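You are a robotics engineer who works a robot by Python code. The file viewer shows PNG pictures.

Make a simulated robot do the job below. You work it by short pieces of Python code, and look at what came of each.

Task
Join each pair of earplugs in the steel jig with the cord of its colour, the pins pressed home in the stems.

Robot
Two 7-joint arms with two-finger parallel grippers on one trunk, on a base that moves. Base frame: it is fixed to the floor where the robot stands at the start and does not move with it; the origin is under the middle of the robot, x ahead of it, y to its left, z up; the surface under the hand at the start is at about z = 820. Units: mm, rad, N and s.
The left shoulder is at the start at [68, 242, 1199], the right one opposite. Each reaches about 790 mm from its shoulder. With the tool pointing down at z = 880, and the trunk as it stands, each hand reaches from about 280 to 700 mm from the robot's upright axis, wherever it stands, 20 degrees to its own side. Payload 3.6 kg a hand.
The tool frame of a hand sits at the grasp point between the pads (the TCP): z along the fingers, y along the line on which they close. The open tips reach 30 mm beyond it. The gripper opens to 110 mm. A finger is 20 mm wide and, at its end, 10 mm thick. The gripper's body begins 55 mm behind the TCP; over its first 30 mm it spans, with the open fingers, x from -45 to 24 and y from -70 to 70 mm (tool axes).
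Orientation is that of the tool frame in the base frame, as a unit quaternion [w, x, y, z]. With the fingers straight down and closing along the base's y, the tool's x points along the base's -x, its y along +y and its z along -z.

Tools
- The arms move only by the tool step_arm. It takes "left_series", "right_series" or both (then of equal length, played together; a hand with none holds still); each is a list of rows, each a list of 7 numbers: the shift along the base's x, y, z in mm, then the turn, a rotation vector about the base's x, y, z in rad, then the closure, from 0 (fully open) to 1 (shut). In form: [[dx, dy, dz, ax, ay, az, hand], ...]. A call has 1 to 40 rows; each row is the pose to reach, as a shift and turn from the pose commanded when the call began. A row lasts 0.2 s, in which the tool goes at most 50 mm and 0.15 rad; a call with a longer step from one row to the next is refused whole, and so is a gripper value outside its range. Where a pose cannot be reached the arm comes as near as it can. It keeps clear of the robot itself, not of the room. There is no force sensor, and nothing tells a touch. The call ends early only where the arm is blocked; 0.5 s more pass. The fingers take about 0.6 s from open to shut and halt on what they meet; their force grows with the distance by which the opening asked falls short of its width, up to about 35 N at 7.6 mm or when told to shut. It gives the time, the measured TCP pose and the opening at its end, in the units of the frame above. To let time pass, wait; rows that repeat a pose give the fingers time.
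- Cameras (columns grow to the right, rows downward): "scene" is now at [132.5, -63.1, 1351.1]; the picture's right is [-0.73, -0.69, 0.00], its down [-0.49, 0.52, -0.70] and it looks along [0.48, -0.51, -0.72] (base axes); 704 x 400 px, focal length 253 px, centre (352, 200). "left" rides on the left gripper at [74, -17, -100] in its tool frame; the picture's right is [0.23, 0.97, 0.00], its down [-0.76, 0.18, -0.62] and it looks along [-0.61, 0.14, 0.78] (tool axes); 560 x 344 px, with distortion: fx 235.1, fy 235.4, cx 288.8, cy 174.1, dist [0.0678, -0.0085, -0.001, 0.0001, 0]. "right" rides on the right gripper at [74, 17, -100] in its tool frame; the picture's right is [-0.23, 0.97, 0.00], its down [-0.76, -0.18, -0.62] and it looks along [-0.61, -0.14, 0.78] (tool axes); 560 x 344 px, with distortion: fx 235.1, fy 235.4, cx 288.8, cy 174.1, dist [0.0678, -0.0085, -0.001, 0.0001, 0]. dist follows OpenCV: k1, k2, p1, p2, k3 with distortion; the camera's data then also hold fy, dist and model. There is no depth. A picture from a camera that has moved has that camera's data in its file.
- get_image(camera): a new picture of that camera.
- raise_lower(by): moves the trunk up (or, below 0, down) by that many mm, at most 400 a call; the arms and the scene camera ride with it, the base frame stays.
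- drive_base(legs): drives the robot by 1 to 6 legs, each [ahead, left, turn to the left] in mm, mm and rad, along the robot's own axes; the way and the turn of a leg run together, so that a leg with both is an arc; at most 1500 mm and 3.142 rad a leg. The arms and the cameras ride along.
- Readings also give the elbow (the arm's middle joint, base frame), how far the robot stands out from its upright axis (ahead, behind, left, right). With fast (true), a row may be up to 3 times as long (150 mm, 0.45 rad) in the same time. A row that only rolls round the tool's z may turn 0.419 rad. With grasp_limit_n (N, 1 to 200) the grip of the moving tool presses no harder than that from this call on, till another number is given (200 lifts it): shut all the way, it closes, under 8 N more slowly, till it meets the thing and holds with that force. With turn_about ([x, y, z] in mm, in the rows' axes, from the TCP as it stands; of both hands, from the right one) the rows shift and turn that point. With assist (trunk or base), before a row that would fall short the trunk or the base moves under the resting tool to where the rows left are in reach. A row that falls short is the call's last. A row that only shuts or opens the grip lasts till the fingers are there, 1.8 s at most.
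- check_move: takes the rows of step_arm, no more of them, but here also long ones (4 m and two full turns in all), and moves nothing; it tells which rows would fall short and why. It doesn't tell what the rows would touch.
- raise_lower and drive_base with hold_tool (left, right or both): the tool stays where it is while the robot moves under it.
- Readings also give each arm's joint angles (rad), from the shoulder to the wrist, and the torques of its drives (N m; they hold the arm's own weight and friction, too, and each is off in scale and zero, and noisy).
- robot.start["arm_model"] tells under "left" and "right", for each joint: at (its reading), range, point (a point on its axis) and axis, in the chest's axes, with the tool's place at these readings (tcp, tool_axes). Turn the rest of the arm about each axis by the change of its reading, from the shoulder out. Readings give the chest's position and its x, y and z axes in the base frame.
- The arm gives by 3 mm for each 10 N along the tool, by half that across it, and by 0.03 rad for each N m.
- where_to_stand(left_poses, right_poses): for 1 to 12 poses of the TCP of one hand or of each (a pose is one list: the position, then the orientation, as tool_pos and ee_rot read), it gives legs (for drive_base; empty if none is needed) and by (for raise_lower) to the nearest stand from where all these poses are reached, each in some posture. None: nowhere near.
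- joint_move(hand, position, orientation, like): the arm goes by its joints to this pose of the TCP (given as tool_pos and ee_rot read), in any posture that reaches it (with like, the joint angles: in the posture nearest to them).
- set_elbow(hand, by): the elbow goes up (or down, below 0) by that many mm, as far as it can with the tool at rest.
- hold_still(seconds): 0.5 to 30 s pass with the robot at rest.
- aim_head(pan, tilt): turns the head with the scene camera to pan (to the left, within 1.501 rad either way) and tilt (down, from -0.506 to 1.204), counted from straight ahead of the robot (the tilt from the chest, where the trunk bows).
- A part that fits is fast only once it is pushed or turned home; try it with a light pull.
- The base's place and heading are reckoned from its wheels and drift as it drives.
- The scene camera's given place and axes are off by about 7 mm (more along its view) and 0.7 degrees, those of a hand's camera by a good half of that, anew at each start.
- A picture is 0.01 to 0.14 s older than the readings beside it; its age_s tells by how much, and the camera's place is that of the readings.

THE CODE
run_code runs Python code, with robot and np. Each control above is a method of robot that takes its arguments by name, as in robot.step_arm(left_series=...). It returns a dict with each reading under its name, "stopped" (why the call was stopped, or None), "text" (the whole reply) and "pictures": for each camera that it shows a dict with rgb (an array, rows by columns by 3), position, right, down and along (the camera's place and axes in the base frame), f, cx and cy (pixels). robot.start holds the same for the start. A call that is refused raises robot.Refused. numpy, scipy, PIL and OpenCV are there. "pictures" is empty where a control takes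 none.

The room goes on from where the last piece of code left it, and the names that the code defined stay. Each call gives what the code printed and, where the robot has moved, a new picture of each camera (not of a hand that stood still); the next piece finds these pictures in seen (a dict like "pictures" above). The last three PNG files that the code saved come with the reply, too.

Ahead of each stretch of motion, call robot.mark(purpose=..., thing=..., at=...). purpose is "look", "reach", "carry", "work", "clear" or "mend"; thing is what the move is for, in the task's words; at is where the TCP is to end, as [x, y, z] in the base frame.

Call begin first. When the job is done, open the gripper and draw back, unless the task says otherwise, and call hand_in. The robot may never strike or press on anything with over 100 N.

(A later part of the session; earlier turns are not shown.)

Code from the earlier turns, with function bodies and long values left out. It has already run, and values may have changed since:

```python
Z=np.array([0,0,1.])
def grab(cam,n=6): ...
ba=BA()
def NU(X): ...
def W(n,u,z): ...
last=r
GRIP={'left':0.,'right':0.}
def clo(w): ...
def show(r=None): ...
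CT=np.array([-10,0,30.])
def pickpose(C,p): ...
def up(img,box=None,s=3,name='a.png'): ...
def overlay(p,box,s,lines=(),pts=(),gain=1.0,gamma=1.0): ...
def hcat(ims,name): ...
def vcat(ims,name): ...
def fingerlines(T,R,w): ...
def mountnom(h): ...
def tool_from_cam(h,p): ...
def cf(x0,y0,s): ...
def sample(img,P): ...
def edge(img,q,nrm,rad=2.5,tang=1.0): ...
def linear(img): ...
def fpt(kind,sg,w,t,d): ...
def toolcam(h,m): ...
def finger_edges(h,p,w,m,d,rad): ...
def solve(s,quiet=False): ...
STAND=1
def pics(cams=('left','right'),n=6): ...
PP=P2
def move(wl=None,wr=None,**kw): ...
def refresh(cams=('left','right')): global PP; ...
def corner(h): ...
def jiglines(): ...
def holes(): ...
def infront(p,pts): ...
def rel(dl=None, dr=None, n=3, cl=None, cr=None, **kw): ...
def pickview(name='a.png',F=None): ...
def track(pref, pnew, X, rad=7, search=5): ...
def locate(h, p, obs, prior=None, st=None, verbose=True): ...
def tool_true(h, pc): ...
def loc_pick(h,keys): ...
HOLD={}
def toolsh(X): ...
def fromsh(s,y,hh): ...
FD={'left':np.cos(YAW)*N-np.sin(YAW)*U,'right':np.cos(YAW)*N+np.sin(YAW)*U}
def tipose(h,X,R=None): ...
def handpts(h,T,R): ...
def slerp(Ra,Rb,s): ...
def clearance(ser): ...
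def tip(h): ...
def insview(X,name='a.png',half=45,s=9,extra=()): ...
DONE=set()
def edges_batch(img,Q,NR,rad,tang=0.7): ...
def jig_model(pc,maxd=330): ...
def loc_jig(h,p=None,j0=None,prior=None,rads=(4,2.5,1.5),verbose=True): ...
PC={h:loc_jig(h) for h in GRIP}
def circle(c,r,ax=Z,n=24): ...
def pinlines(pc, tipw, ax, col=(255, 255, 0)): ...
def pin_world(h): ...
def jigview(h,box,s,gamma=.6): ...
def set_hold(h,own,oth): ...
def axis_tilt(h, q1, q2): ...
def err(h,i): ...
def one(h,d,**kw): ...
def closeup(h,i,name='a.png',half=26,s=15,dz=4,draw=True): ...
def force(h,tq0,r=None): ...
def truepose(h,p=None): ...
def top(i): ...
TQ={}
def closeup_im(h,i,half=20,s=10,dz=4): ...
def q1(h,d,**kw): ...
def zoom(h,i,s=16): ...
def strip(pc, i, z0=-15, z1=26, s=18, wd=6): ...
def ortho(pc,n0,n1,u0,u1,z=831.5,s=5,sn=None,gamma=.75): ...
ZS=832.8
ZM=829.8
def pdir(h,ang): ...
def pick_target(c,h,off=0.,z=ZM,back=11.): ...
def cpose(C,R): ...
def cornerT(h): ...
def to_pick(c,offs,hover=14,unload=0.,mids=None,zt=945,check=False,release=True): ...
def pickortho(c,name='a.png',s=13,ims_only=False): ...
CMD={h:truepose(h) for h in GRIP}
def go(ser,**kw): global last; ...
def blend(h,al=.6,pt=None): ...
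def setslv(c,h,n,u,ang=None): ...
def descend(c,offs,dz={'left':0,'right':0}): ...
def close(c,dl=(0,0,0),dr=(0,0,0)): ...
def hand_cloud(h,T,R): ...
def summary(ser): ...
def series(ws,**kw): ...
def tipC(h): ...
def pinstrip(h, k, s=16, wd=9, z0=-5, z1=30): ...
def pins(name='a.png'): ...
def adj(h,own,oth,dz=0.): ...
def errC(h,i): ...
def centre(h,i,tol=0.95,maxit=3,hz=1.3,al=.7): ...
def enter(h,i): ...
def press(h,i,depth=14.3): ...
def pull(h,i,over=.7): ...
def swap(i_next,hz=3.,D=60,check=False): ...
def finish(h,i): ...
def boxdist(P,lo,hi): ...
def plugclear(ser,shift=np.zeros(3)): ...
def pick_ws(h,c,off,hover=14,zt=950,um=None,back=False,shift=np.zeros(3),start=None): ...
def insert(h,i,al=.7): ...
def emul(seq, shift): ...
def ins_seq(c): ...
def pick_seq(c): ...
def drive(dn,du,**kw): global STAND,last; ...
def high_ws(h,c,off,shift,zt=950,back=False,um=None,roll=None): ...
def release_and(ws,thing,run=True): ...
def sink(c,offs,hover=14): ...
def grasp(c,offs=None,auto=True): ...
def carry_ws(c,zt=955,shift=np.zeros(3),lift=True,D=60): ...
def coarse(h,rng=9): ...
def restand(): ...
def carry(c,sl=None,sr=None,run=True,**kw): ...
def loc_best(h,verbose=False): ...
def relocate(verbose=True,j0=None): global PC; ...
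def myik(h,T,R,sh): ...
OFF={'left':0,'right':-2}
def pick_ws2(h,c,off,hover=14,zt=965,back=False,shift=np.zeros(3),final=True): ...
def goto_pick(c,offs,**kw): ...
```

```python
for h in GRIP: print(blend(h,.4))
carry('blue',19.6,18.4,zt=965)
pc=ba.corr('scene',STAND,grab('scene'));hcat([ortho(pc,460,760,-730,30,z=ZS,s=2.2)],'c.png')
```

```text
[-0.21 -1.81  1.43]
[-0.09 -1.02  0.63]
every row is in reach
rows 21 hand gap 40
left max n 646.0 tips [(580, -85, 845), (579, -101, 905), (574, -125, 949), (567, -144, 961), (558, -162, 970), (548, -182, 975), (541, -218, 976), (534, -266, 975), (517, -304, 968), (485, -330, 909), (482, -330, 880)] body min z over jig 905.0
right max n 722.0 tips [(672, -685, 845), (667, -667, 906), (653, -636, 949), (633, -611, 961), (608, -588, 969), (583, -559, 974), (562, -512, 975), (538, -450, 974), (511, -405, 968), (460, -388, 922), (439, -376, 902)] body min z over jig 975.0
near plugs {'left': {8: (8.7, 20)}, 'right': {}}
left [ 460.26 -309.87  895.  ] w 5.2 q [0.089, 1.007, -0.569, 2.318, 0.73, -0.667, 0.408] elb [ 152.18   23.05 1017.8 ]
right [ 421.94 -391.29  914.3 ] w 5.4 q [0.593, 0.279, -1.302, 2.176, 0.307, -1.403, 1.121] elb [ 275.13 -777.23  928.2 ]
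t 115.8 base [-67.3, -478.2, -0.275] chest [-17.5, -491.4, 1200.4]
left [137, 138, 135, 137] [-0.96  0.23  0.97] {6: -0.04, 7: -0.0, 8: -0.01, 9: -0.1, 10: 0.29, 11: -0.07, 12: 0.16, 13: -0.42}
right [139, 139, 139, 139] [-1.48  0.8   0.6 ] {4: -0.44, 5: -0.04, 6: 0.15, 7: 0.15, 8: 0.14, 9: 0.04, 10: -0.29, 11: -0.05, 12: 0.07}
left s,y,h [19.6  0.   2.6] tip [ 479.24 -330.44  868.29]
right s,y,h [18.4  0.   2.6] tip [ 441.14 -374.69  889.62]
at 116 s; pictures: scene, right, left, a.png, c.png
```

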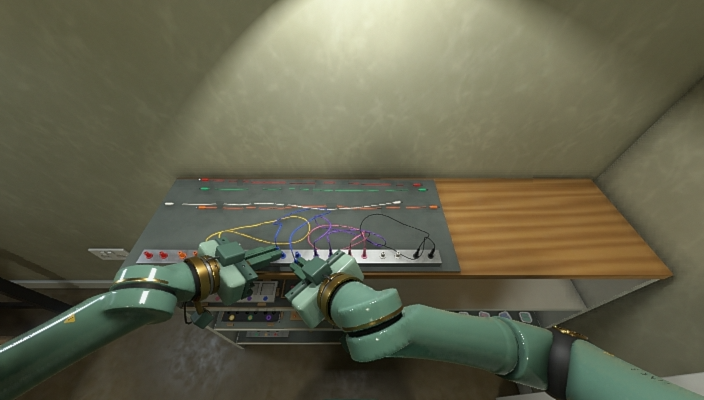

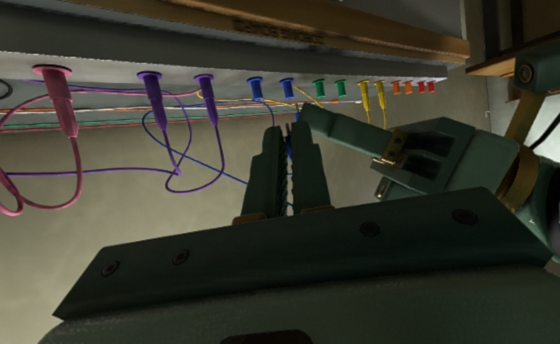

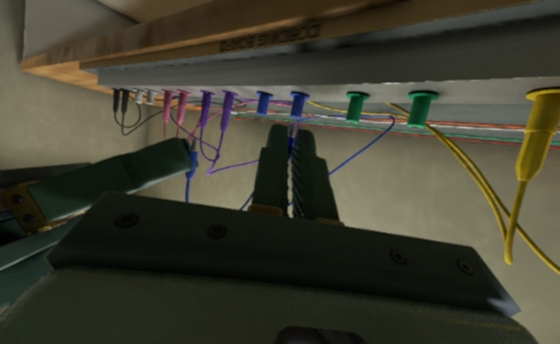

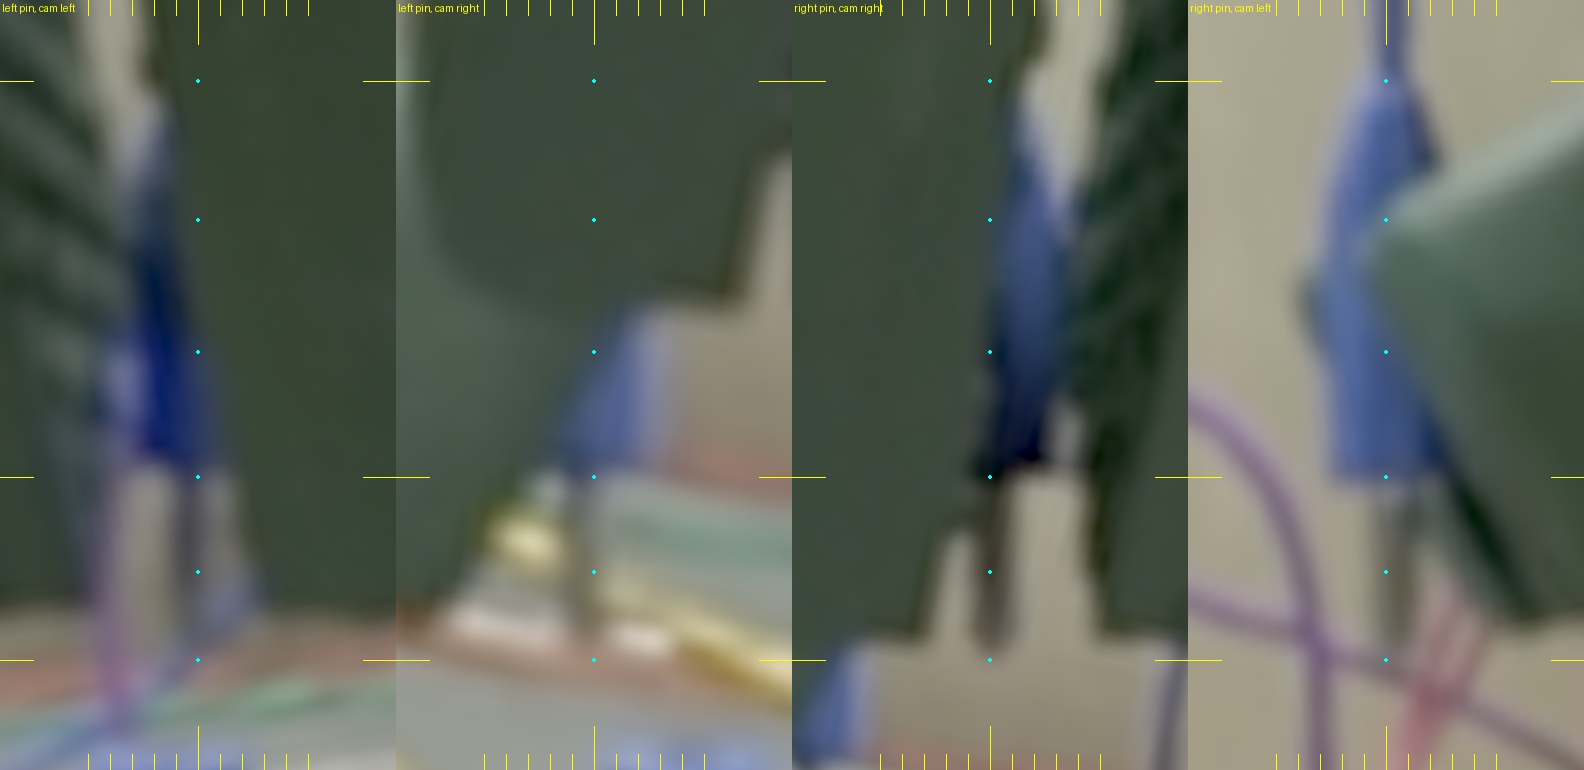

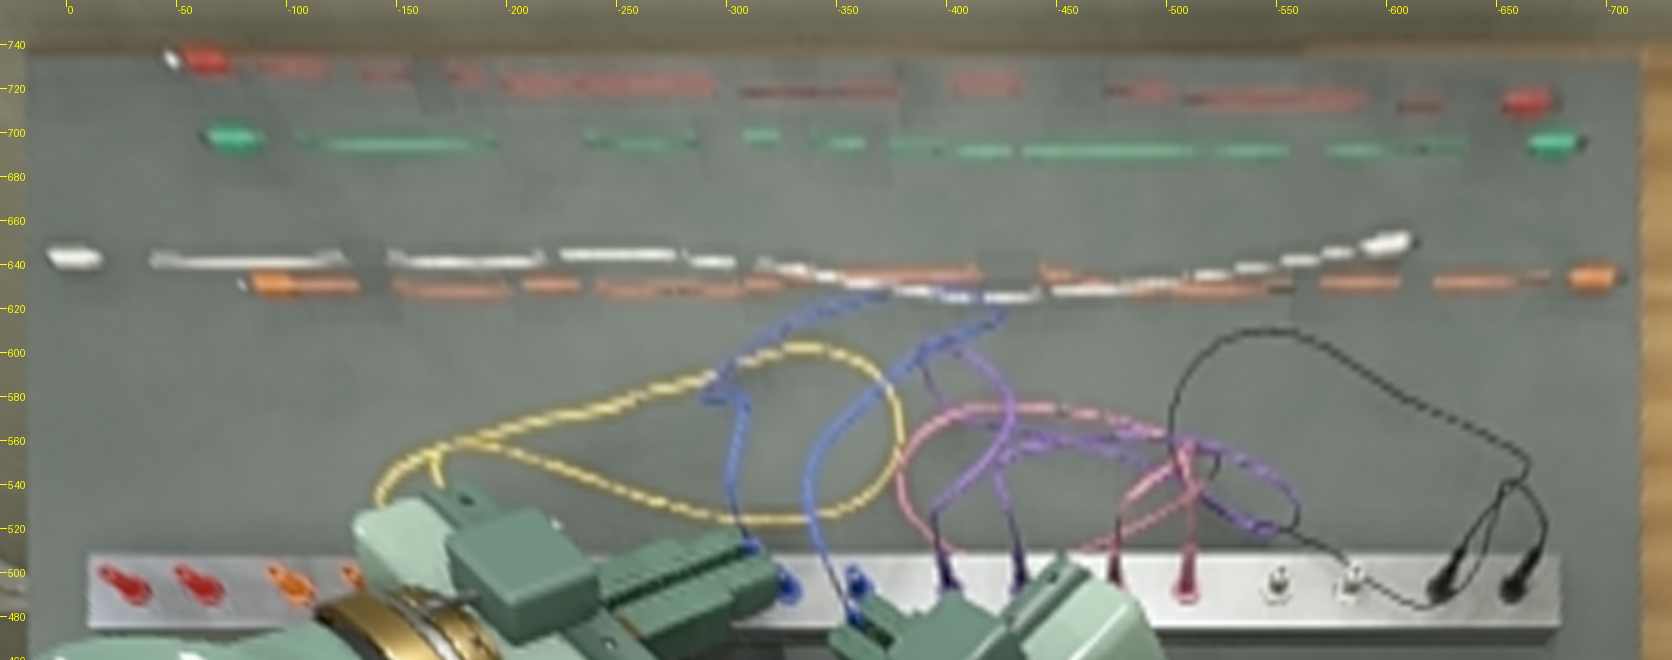

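```python
adj('left',-.25,-.45,.2);adj('right',.05,.5,0);blend('right',.7,HOLD['right'])
hcat(insert('left',8),'a.png')
hcat([strip(PC['left'],5,s=20)]+[strip(PC['right'],i,s=20) for i in(10,11,12)],'b.png')
```

```text
left s,y,h [19.4   0.2   3.04]
right s,y,h [18.4   0.    3.11]
left centre [-4.56  2.13  5.49] [-3.24  1.63  5.71] -> [0.85 0.78 0.58]
left enter [0.85 0.78 0.58] [0.51 0.47 0.87] -> [ 0.86  0.22 -1.68] F [ 4.   -1.   -2.71]
at 118 s; pictures: scene, left, a.png, b.png
```

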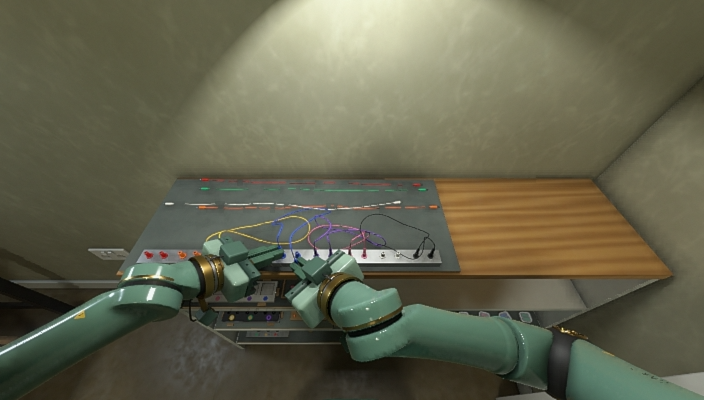

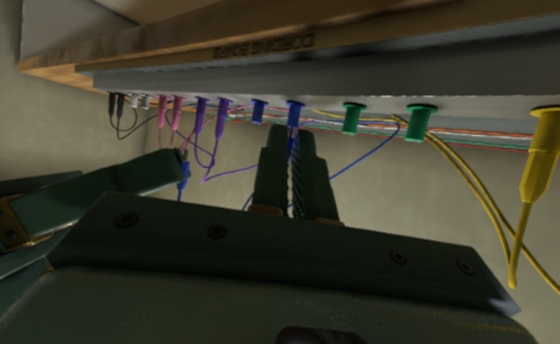

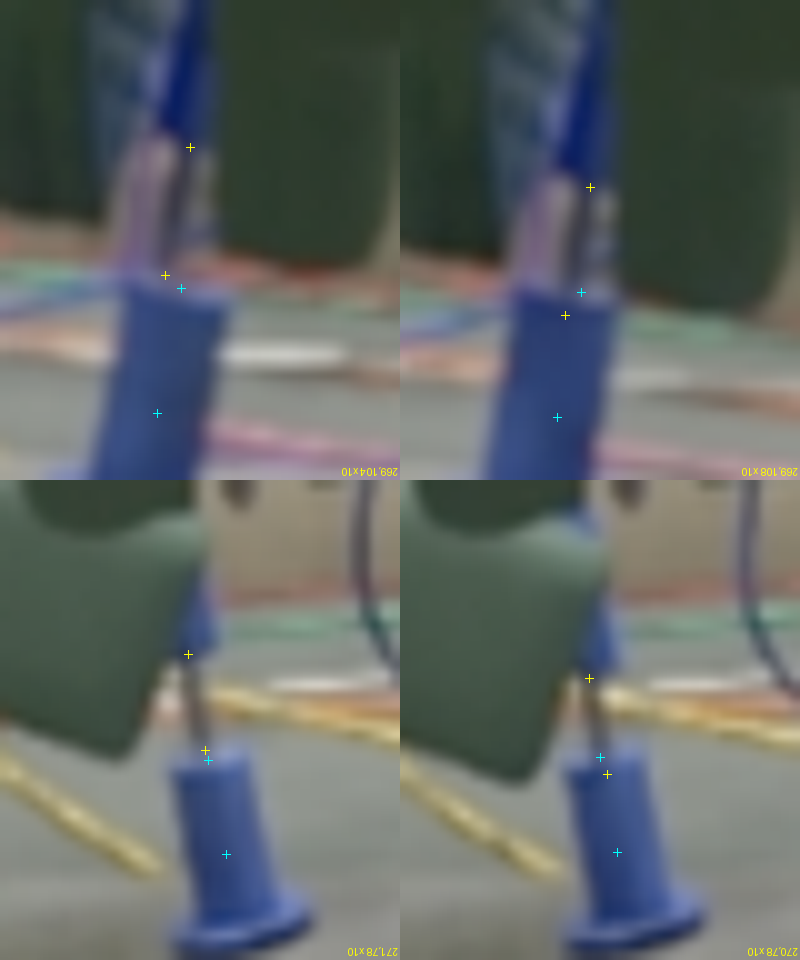

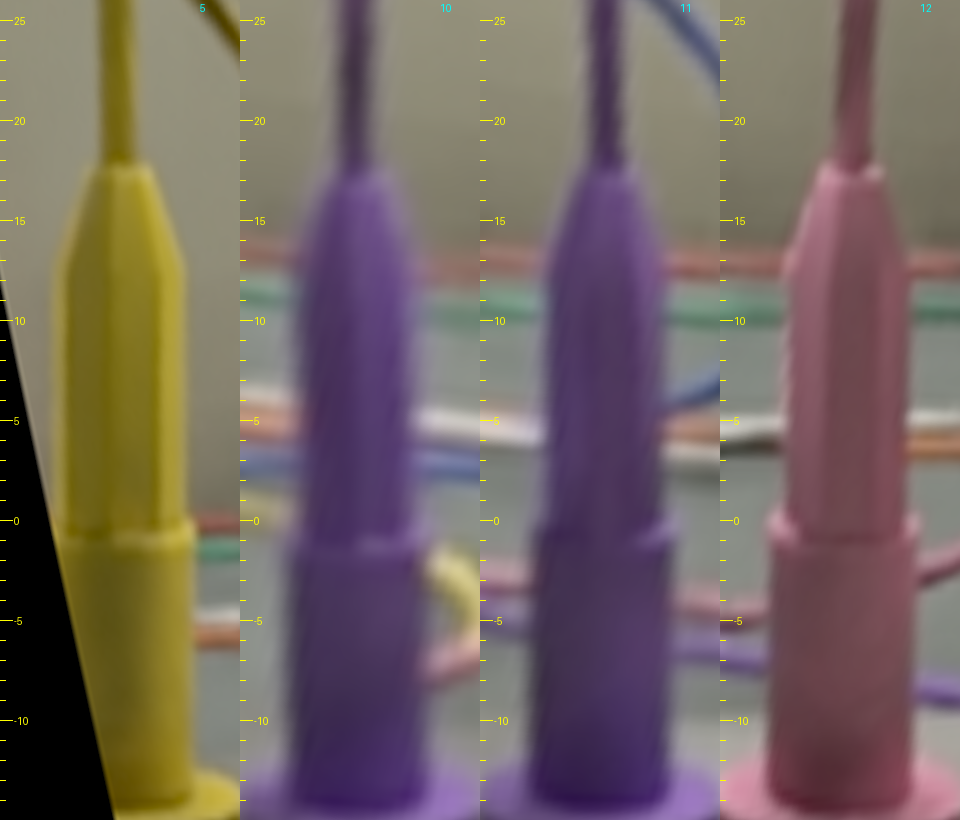

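```python
def press(h,i,depth=14.3,lat=None):
    ec=errC(h,i);d=depth+ec[2];lat=-err(h,i)[:2]*.8 if lat is None else lat
    q1(h,[[lat[0],lat[1],-d*s] for s in(.22,.55,.82,1)]);print(h,'press',err(h,i),'F',force(h,TQ[h]),'w',last[h+'_width']);return [closeup_im(h,i)]
def insert(h,i,al=.7):
    ims=centre(h,i,al=al)[-1:]
    if np.hypot(*err(h,i)[:2])<1.5:
        ims+=enter(h,i);e=err(h,i)
        if e[2]<-1.45 and np.hypot(*e[:2])<1.0: ims+=finish(h,i)[-3:]
    return ims
hcat(finish('left',8),'a.png')
```

```text
left press [ 0.73 -0.56 -9.02] F [-0.96  2.36 -8.43] w 5.2
left pull 5.9 [ 0.48 -0.45 -9.1 ] F [-1.72  1.66 -0.19]
at 119 s; pictures: scene, left, a.png
```

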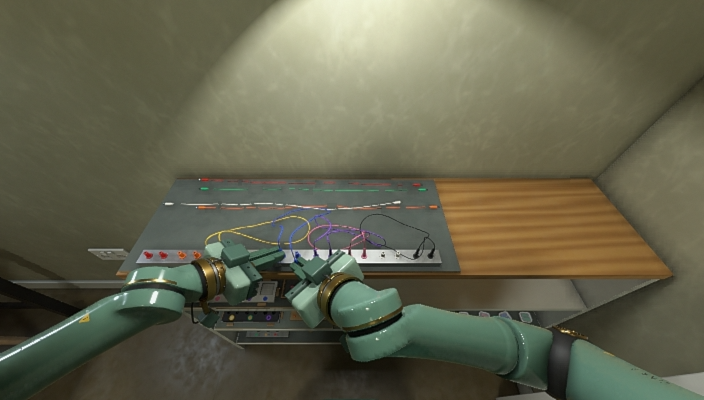

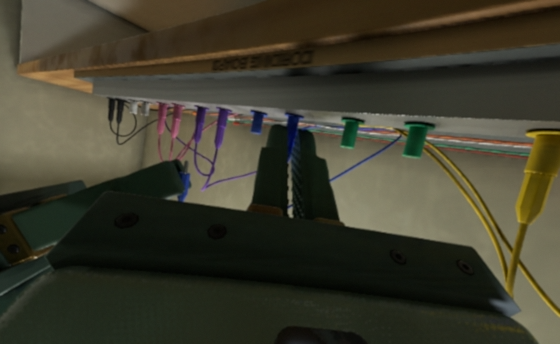

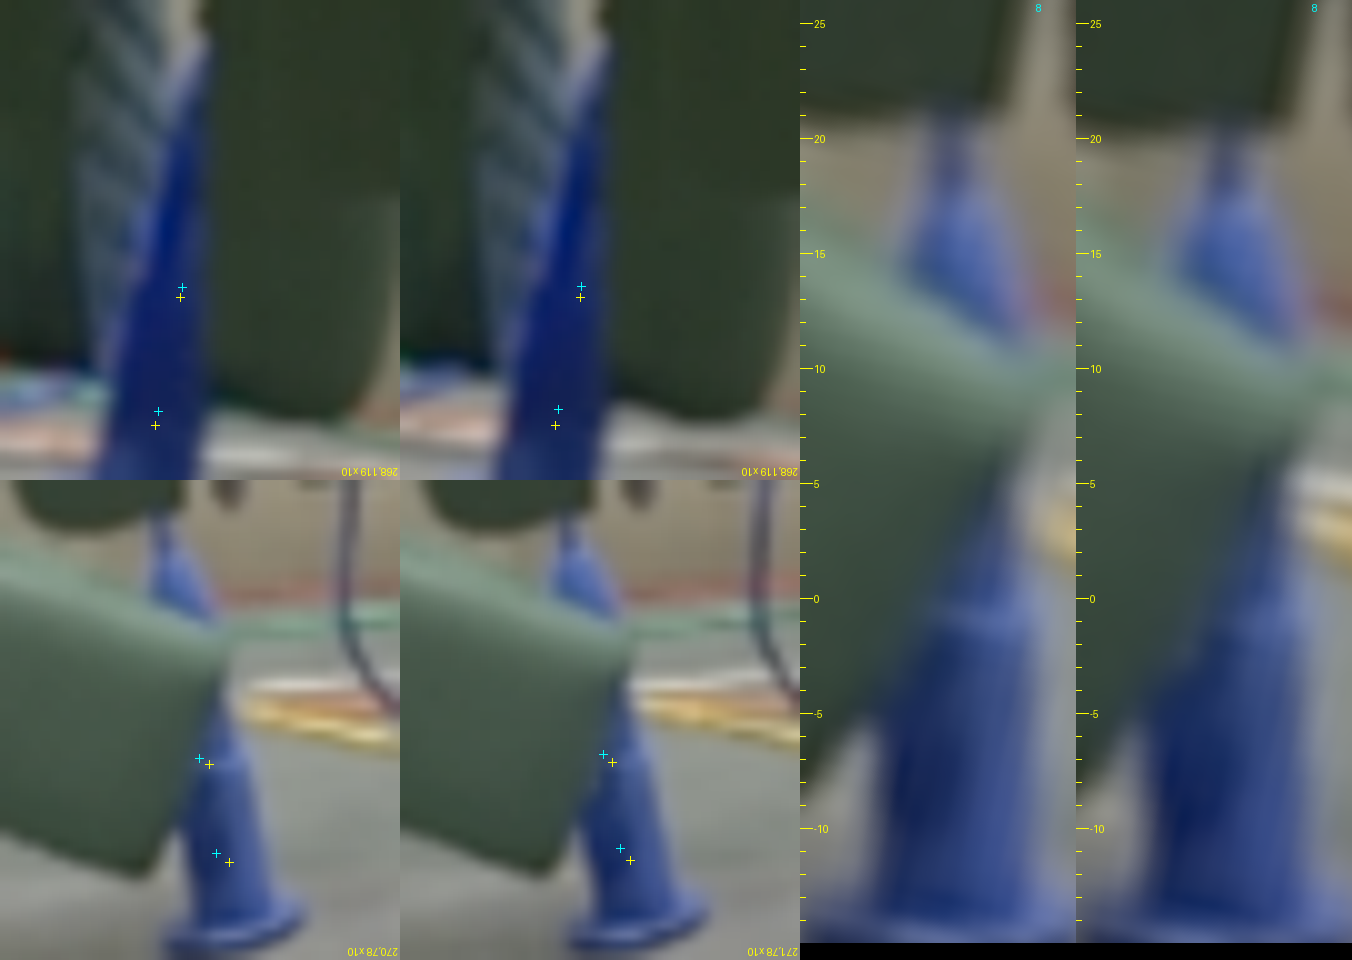

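```python
if swap(9):
    hcat(insert('right',9,al=.6),'a.png');hcat([strip(PC['right'],i,s=20) for i in(8,10,11)],'b.png')
pc=ba.corr('scene',STAND,grab('scene'));hcat([ortho(pc,560,760,-730,30,z=ZS,s=2.2)],'c.png')
```

```text
right centre [-0.06 -0.23  3.59] [-0.03 -0.14  3.35] -> [-0.33 -0.    0.83]
right enter [-0.33 -0.    0.83] [-0.2  -0.    1.02] -> [ 0.2   0.15 -1.29] F [ 1.66  0.64 -2.23]
at 123 s; pictures: scene, right, left, a.png, b.png, c.png
```

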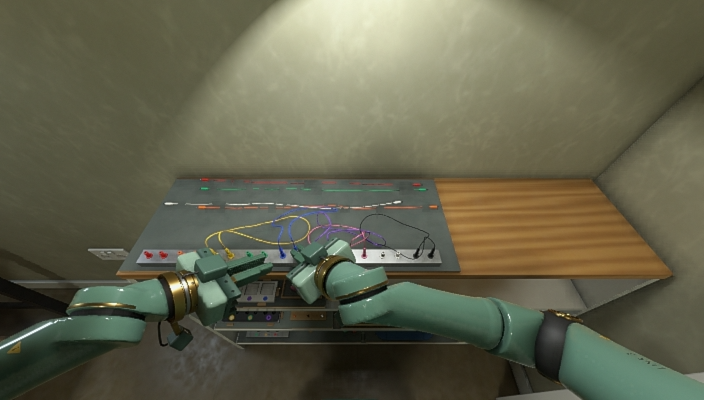

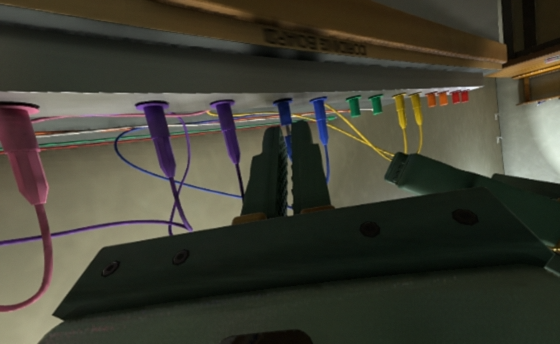

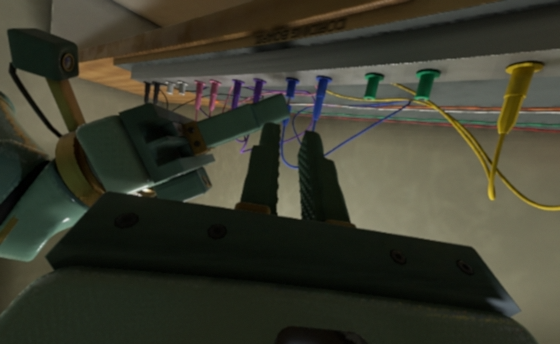

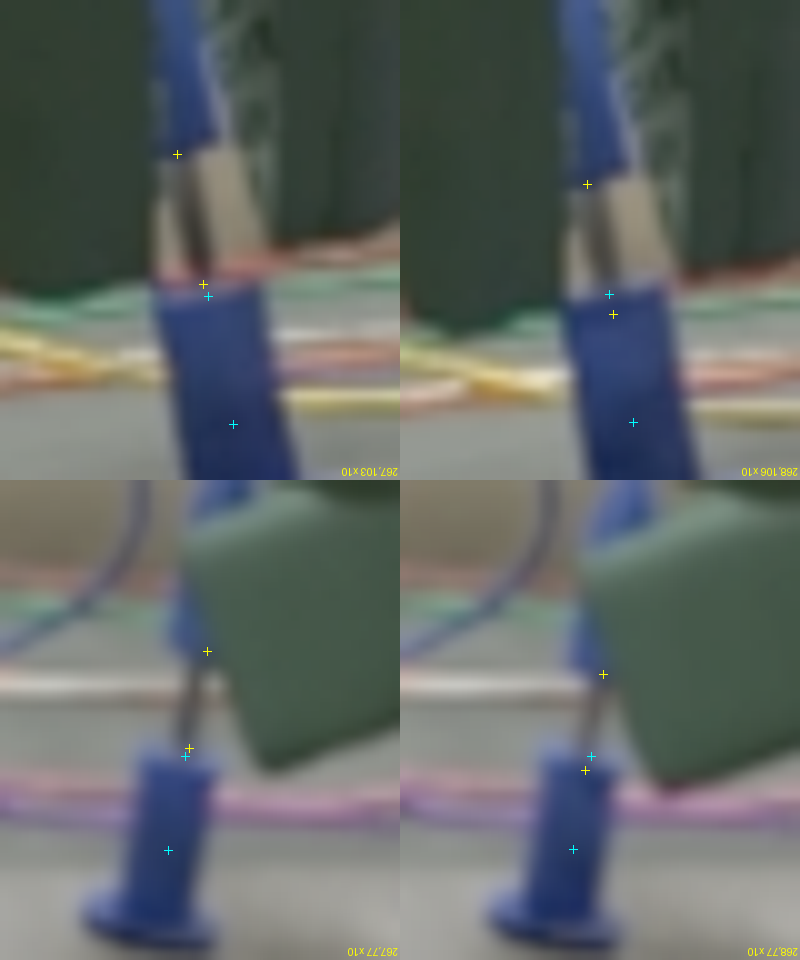

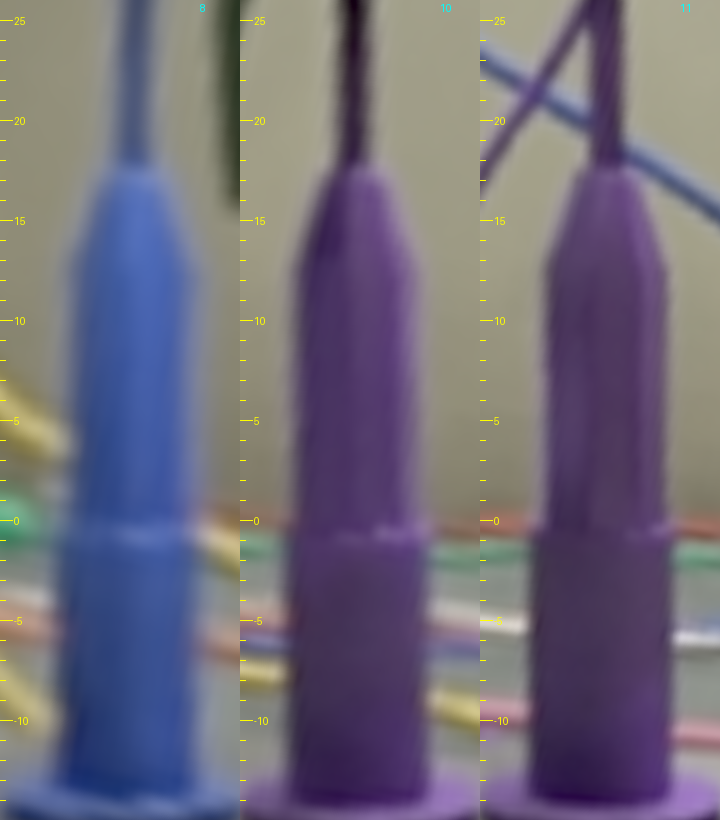

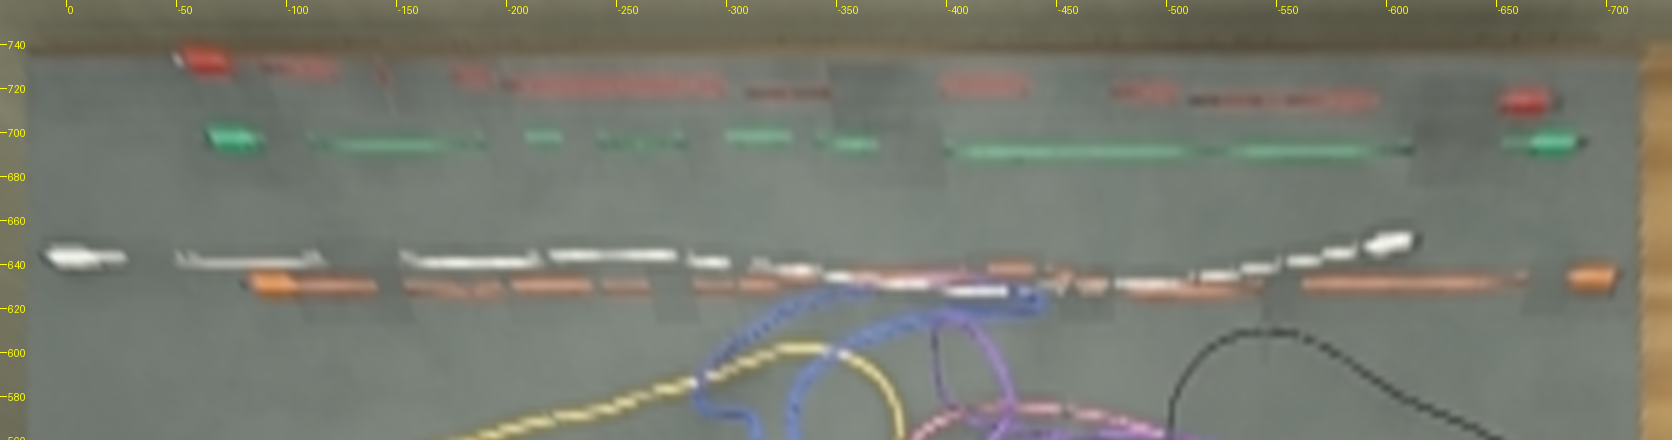

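```python
def insert(h,i,al=.7):
    ims=centre(h,i,al=al)[-1:]
    if np.hypot(*err(h,i)[:2])<1.5:
        ims+=enter(h,i);e=err(h,i)
        if (e[2]<-1.45 and np.hypot(*e[:2])<1.0) or (e[2]<-1.1 and np.hypot(*e[:2])<.5): ims+=finish(h,i)[-3:]
    return ims
centre.__defaults__=(0.95,3,1.3,.7)
hcat(finish('right',9),'a.png')
```

```text
right press [ 0.54  0.32 -8.21] F [ 1.3   2.   -9.96] w 5.4
right pull 6.7 [ 0.32  0.16 -8.17] F [0.96 0.23 3.  ]
at 125 s; pictures: scene, right, a.png
```

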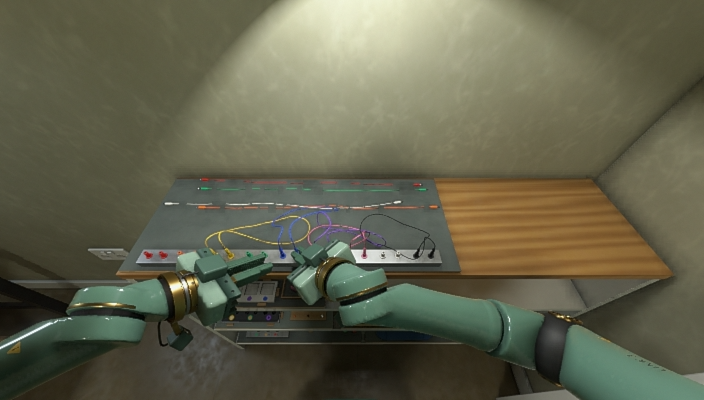

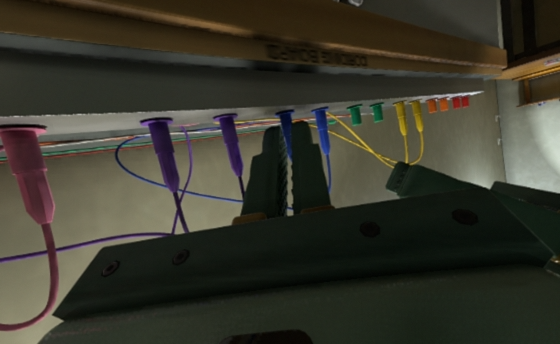

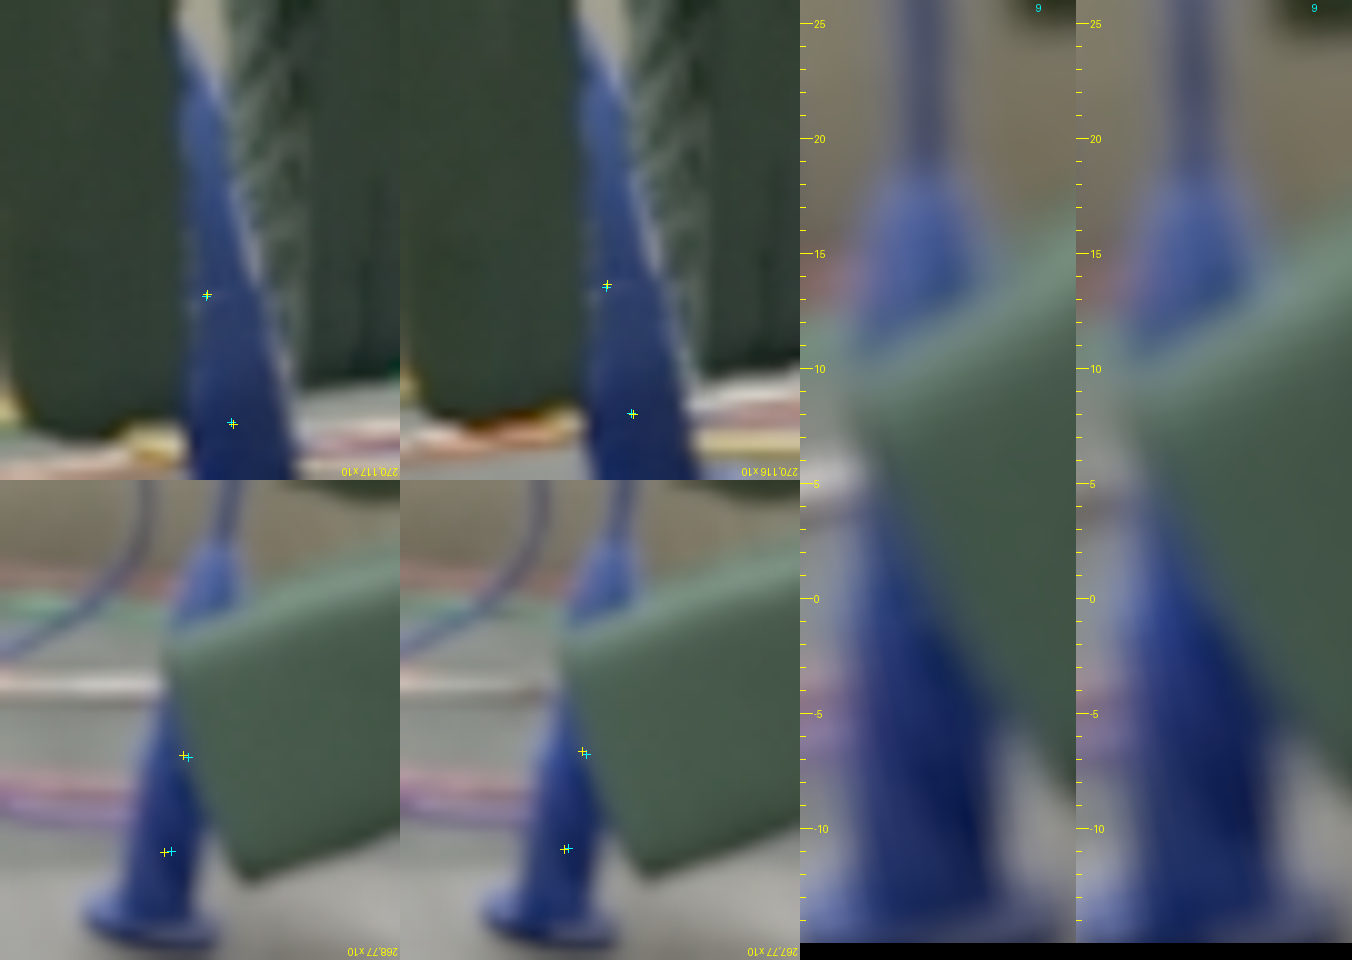

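```python
DONE.add(9)
setslv('white','left',641.5,3.7,ang=0);setslv('white','right',649.5,-609.,ang=11)
OFF={'left':0,'right':2.}
goto_pick('white',OFF)
```

```text
every row is in reach
rows 22 hand gap 46
left max n 696.0 tips [(440, -320, 903), (444, -305, 914), (455, -269, 933), (471, -231, 945), (494, -187, 955), (522, -142, 963), (551, -99, 964), (589, -53, 958), (623, -15, 944), (638, -1, 912), (641, 1, 857)] body min z over jig 999.0
right max n 699.0 tips [(482, -366, 865), (456, -390, 870), (459, -417, 902), (464, -444, 940), (480, -475, 952), (512, -506, 961), (547, -535, 965), (586, -566, 960), (627, -592, 947), (647, -604, 919), (651, -606, 857)] body min z over jig 890.0
near plugs {'left': {}, 'right': {9: (-0.9, 0), 10: (3.1, 0)}}
left [641.62 -10.97 875.2 ] w 14.4 q [1.121, 0.675, -0.981, 1.054, 1.244, -2.039, -0.637] elb [ 358.74  -58.57 1071.  ]
right [ 650.71 -589.52  873.5 ] w 14.3 q [1.33, -0.019, -1.426, 0.833, 1.541, -2.222, -0.136] elb [ 424.29 -686.11 1090.2 ]
t 129.8 base [-67.2, -478.2, -0.275] chest [-17.9, -489.8, 1200.0]
left corner [642.18  -7.02 845.36] sleeve {'n': 641.5, 'u': 3.7, 'ang': np.float64(0.0)}
right corner [ 651.66 -598.69  842.72] sleeve {'n': 649.5, 'u': -609.0, 'ang': np.float64(0.19)}
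at 130 s; pictures: scene, right, left, a.png
```

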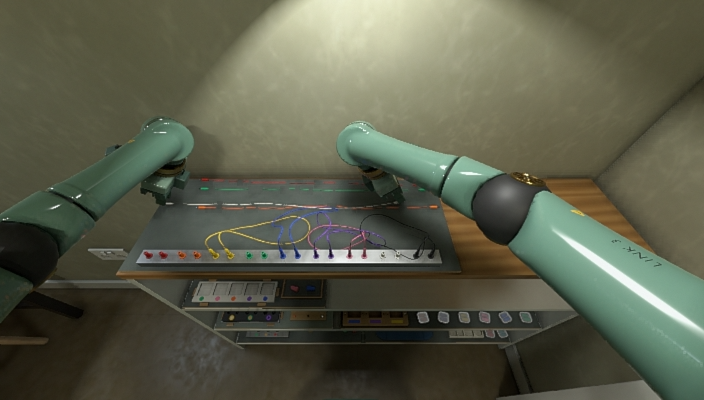

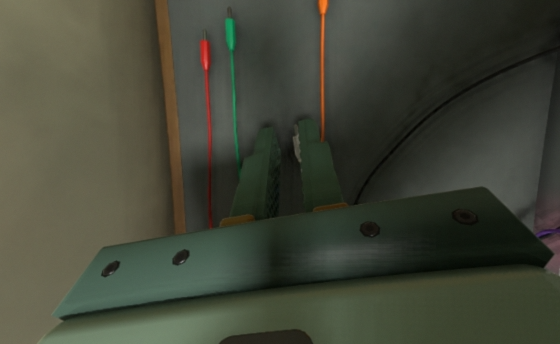

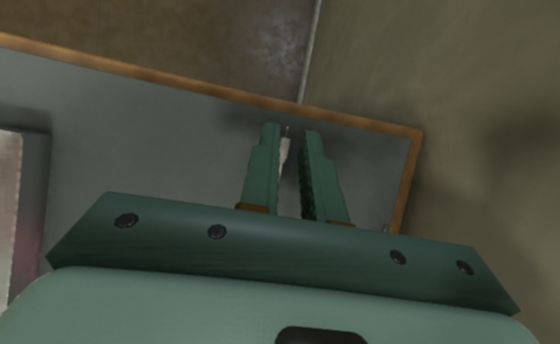

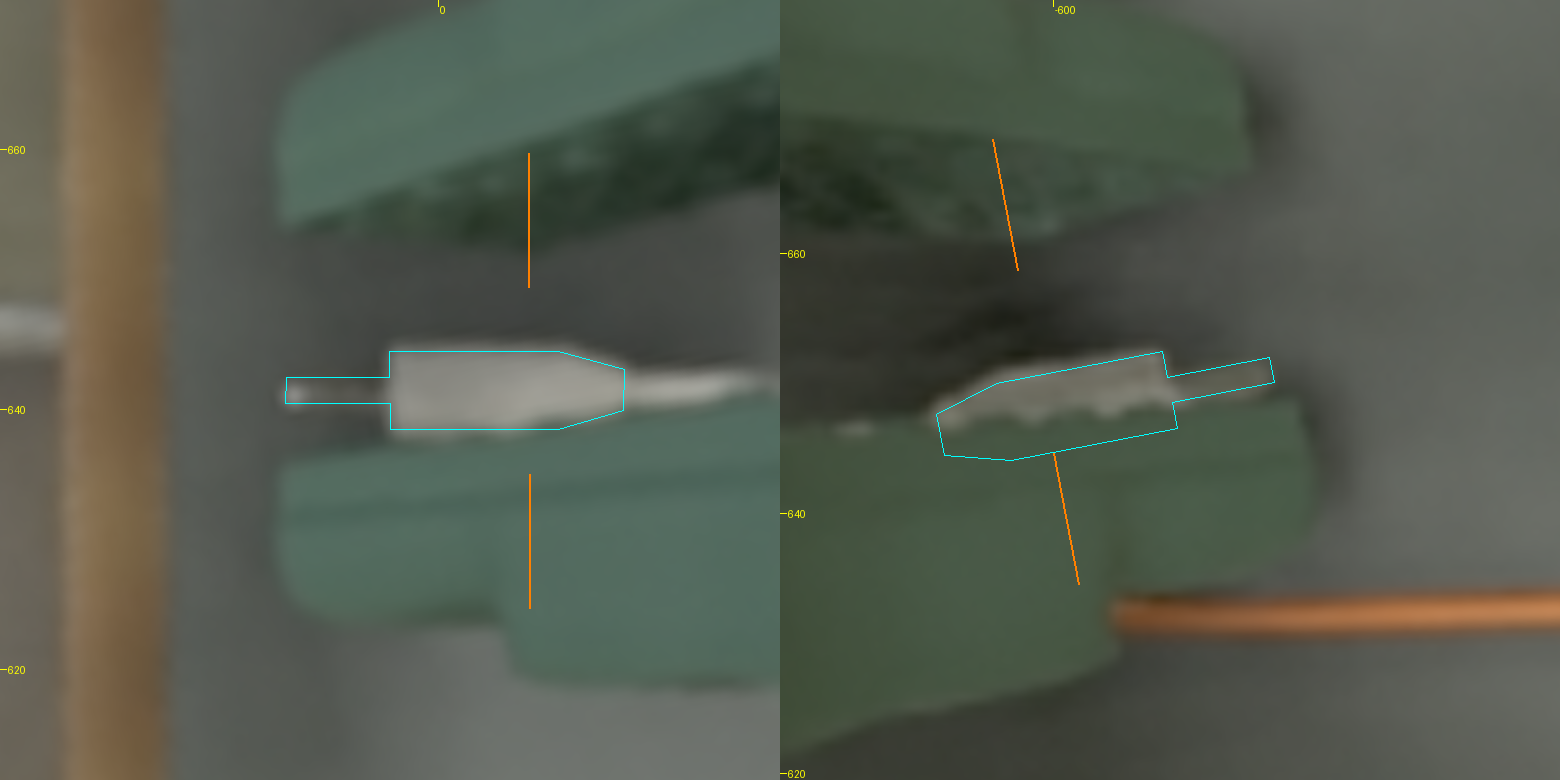

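```python
PW={h:ba.corr(h,STAND,PP[h]) for h in GRIP}
setslv('white','right',649.3,-609.,ang=10)
grasp('white',{'left':0,'right':3.0})
```

```text
left corner [641.14  -8.09 830.5 ] sleeve {'n': 641.5, 'u': 3.7, 'ang': np.float64(0.0)}
right corner [ 649.09 -597.13  832.05] sleeve {'n': 649.3, 'u': -609.0, 'ang': np.float64(0.17)}
at 131 s; pictures: scene, right, left, a.png
```

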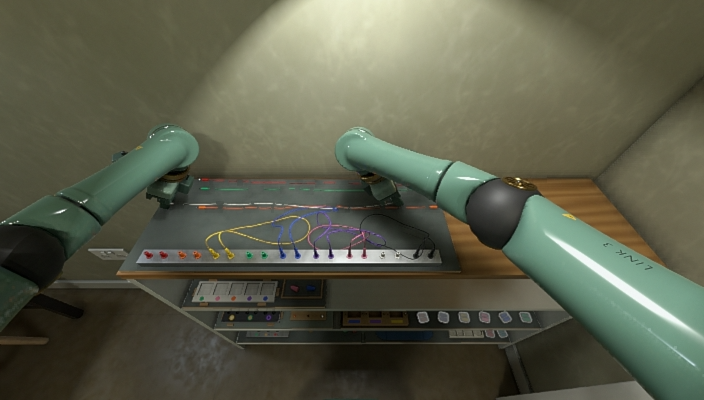

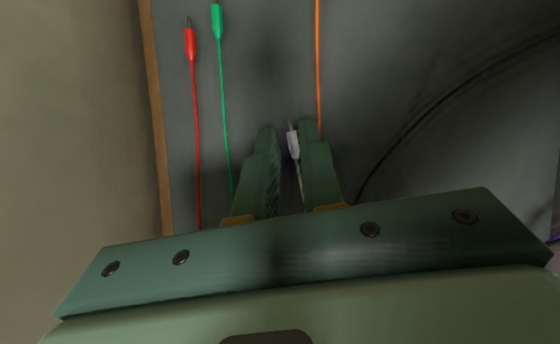

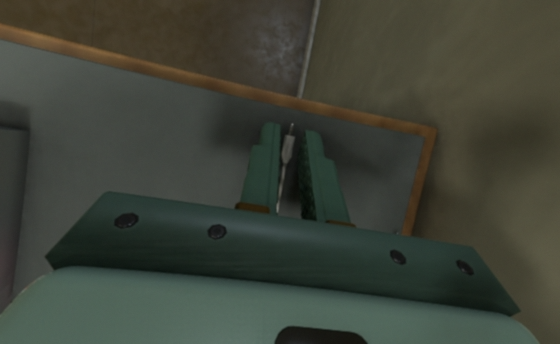

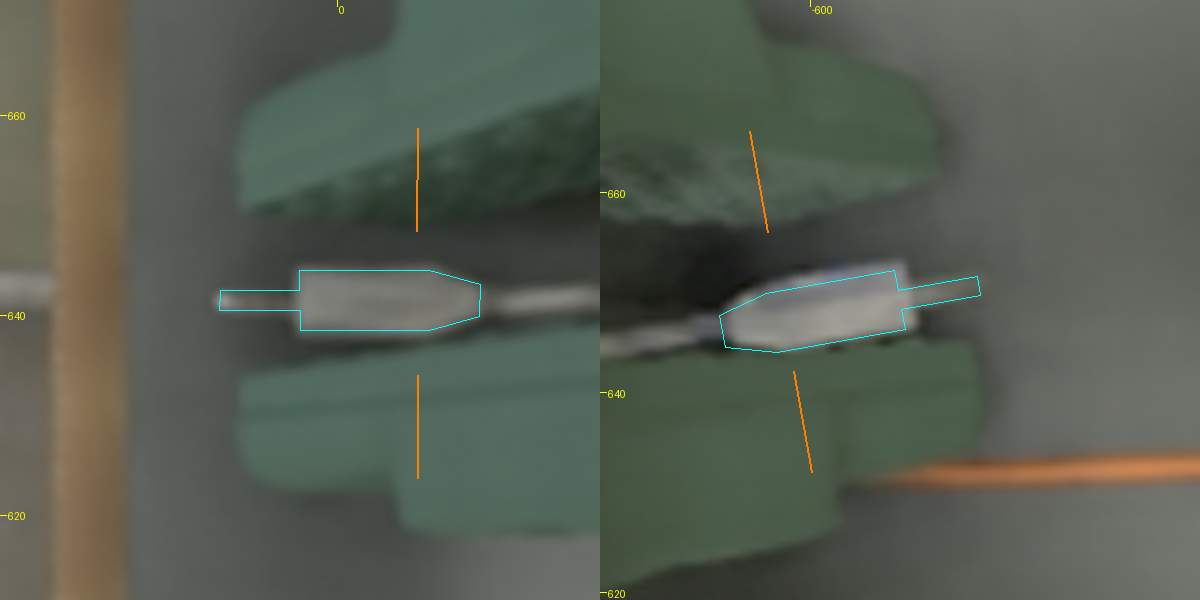

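```python
close('white',dl=(0,.5,0),dr=(1.6,-1.6,-1.0));pickortho('white',s=10)
```

```text
widths 5.4 5.0
left corner [642.81  -8.6  829.86] sleeve {'n': 641.5, 'u': 3.7, 'ang': np.float64(0.0)}
right corner [ 651.06 -597.57  830.38] sleeve {'n': 649.3, 'u': -609.0, 'ang': np.float64(0.17)}
at 132 s; pictures: scene, right, left, a.png
```

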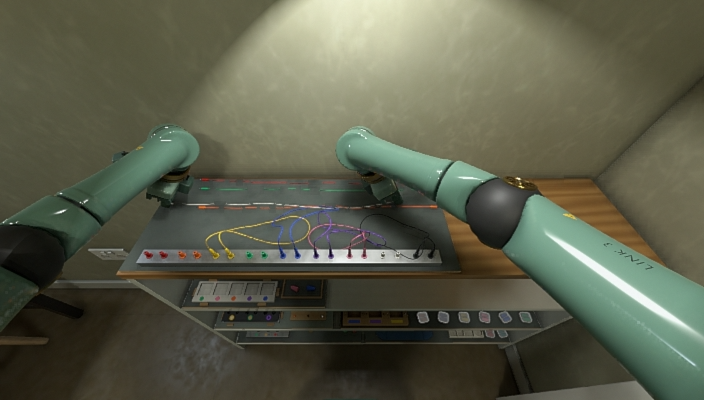

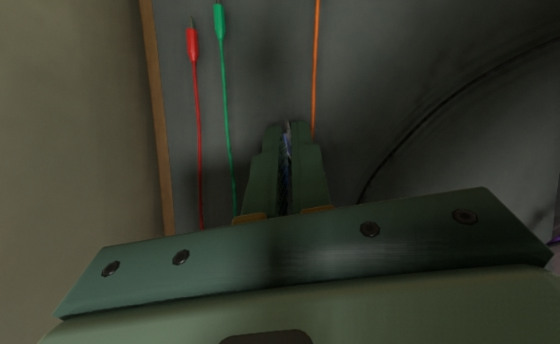

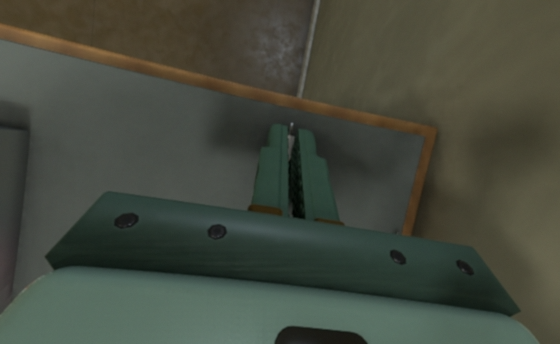

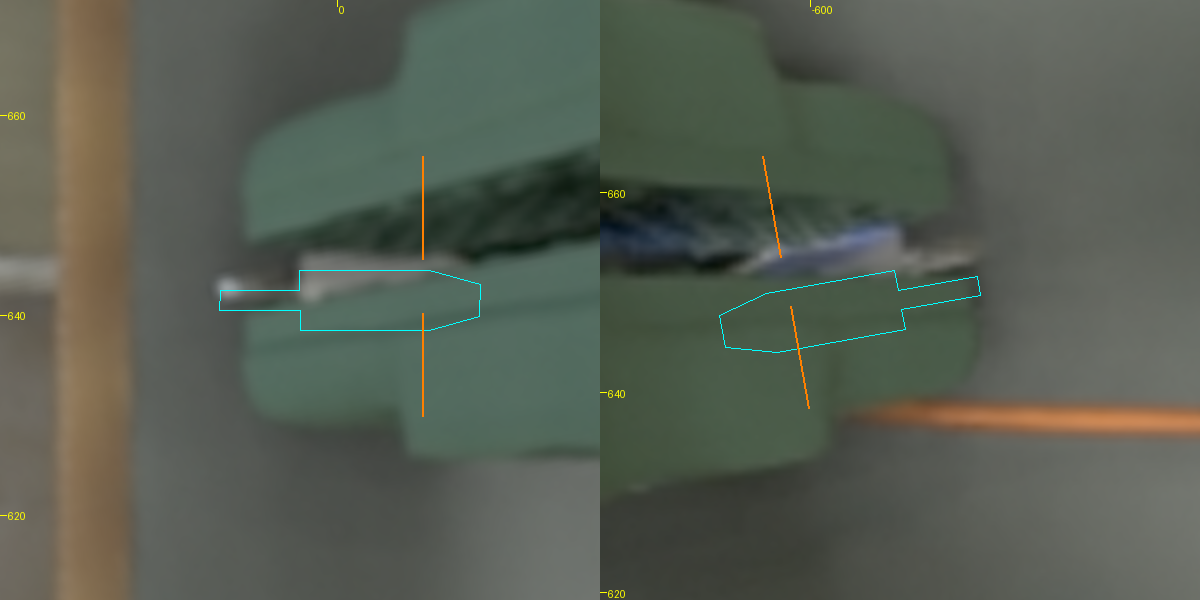

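```python
for h in GRIP: print(blend(h,.4))
carry('white',20.4,20.0,zt=965)
pc=ba.corr('scene',STAND,grab('scene'));hcat([ortho(pc,460,760,-730,30,z=ZS,s=2.2)],'c.png')
```

```text
[ 1.31 -1.8   0.06]
[-0.88  1.68  1.58]
every row is in reach
rows 24 hand gap 40
left max n 696.0 tips [(642, 0, 845), (640, -22, 899), (631, -68, 946), (616, -116, 959), (598, -169, 969), (579, -226, 975), (564, -288, 977), (555, -365, 977), (545, -443, 976), (530, -503, 973), (499, -537, 944), (482, -547, 889)] body min z over jig 906.0
right max n 703.0 tips [(653, -605, 843), (650, -597, 897), (639, -593, 946), (626, -596, 958), (609, -605, 967), (590, -614, 973), (571, -619, 976), (555, -621, 977), (539, -621, 976), (518, -623, 972), (479, -612, 941), (444, -595, 908)] body min z over jig 968.0
near plugs {'left': {13: (7.5, 23)}, 'right': {}}
left [ 460.79 -524.87  894.9 ] w 5.3 q [0.389, 0.318, -1.002, 2.136, 0.38, -1.208, 0.735] elb [ 224.67 -163.67  909.1 ]
right [ 420.33 -608.64  920.3 ] w 5.1 q [-0.044, 0.812, -0.466, 2.491, 0.73, -0.951, 0.41] elb [ 118.87 -935.49  973.6 ]
t 137.2 base [-67.3, -478.2, -0.275] chest [-18.8, -491.7, 1201.3]
left [95, 96, 95, 95] [-1.46  1.09 -0.36] {12: 0.05, 13: -0.35, 14: 0.86, 15: -0.49, 16: 0.2, 17: -0.2}
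right [118, 118, 118, 118] [-1.19 -0.7   1.19] {10: -0.14, 11: 0.16, 12: 0.02, 13: 0.11, 14: -0.02, 15: -0.1, 16: -0.15, 17: 0.05}
left s,y,h [20.4  0.   2.6] tip [ 479.37 -545.91  867.78]
right s,y,h [20.   0.   2.6] tip [ 439.39 -591.41  893.6 ]
at 137 s; pictures: scene, right, left, a.png, c.png
```

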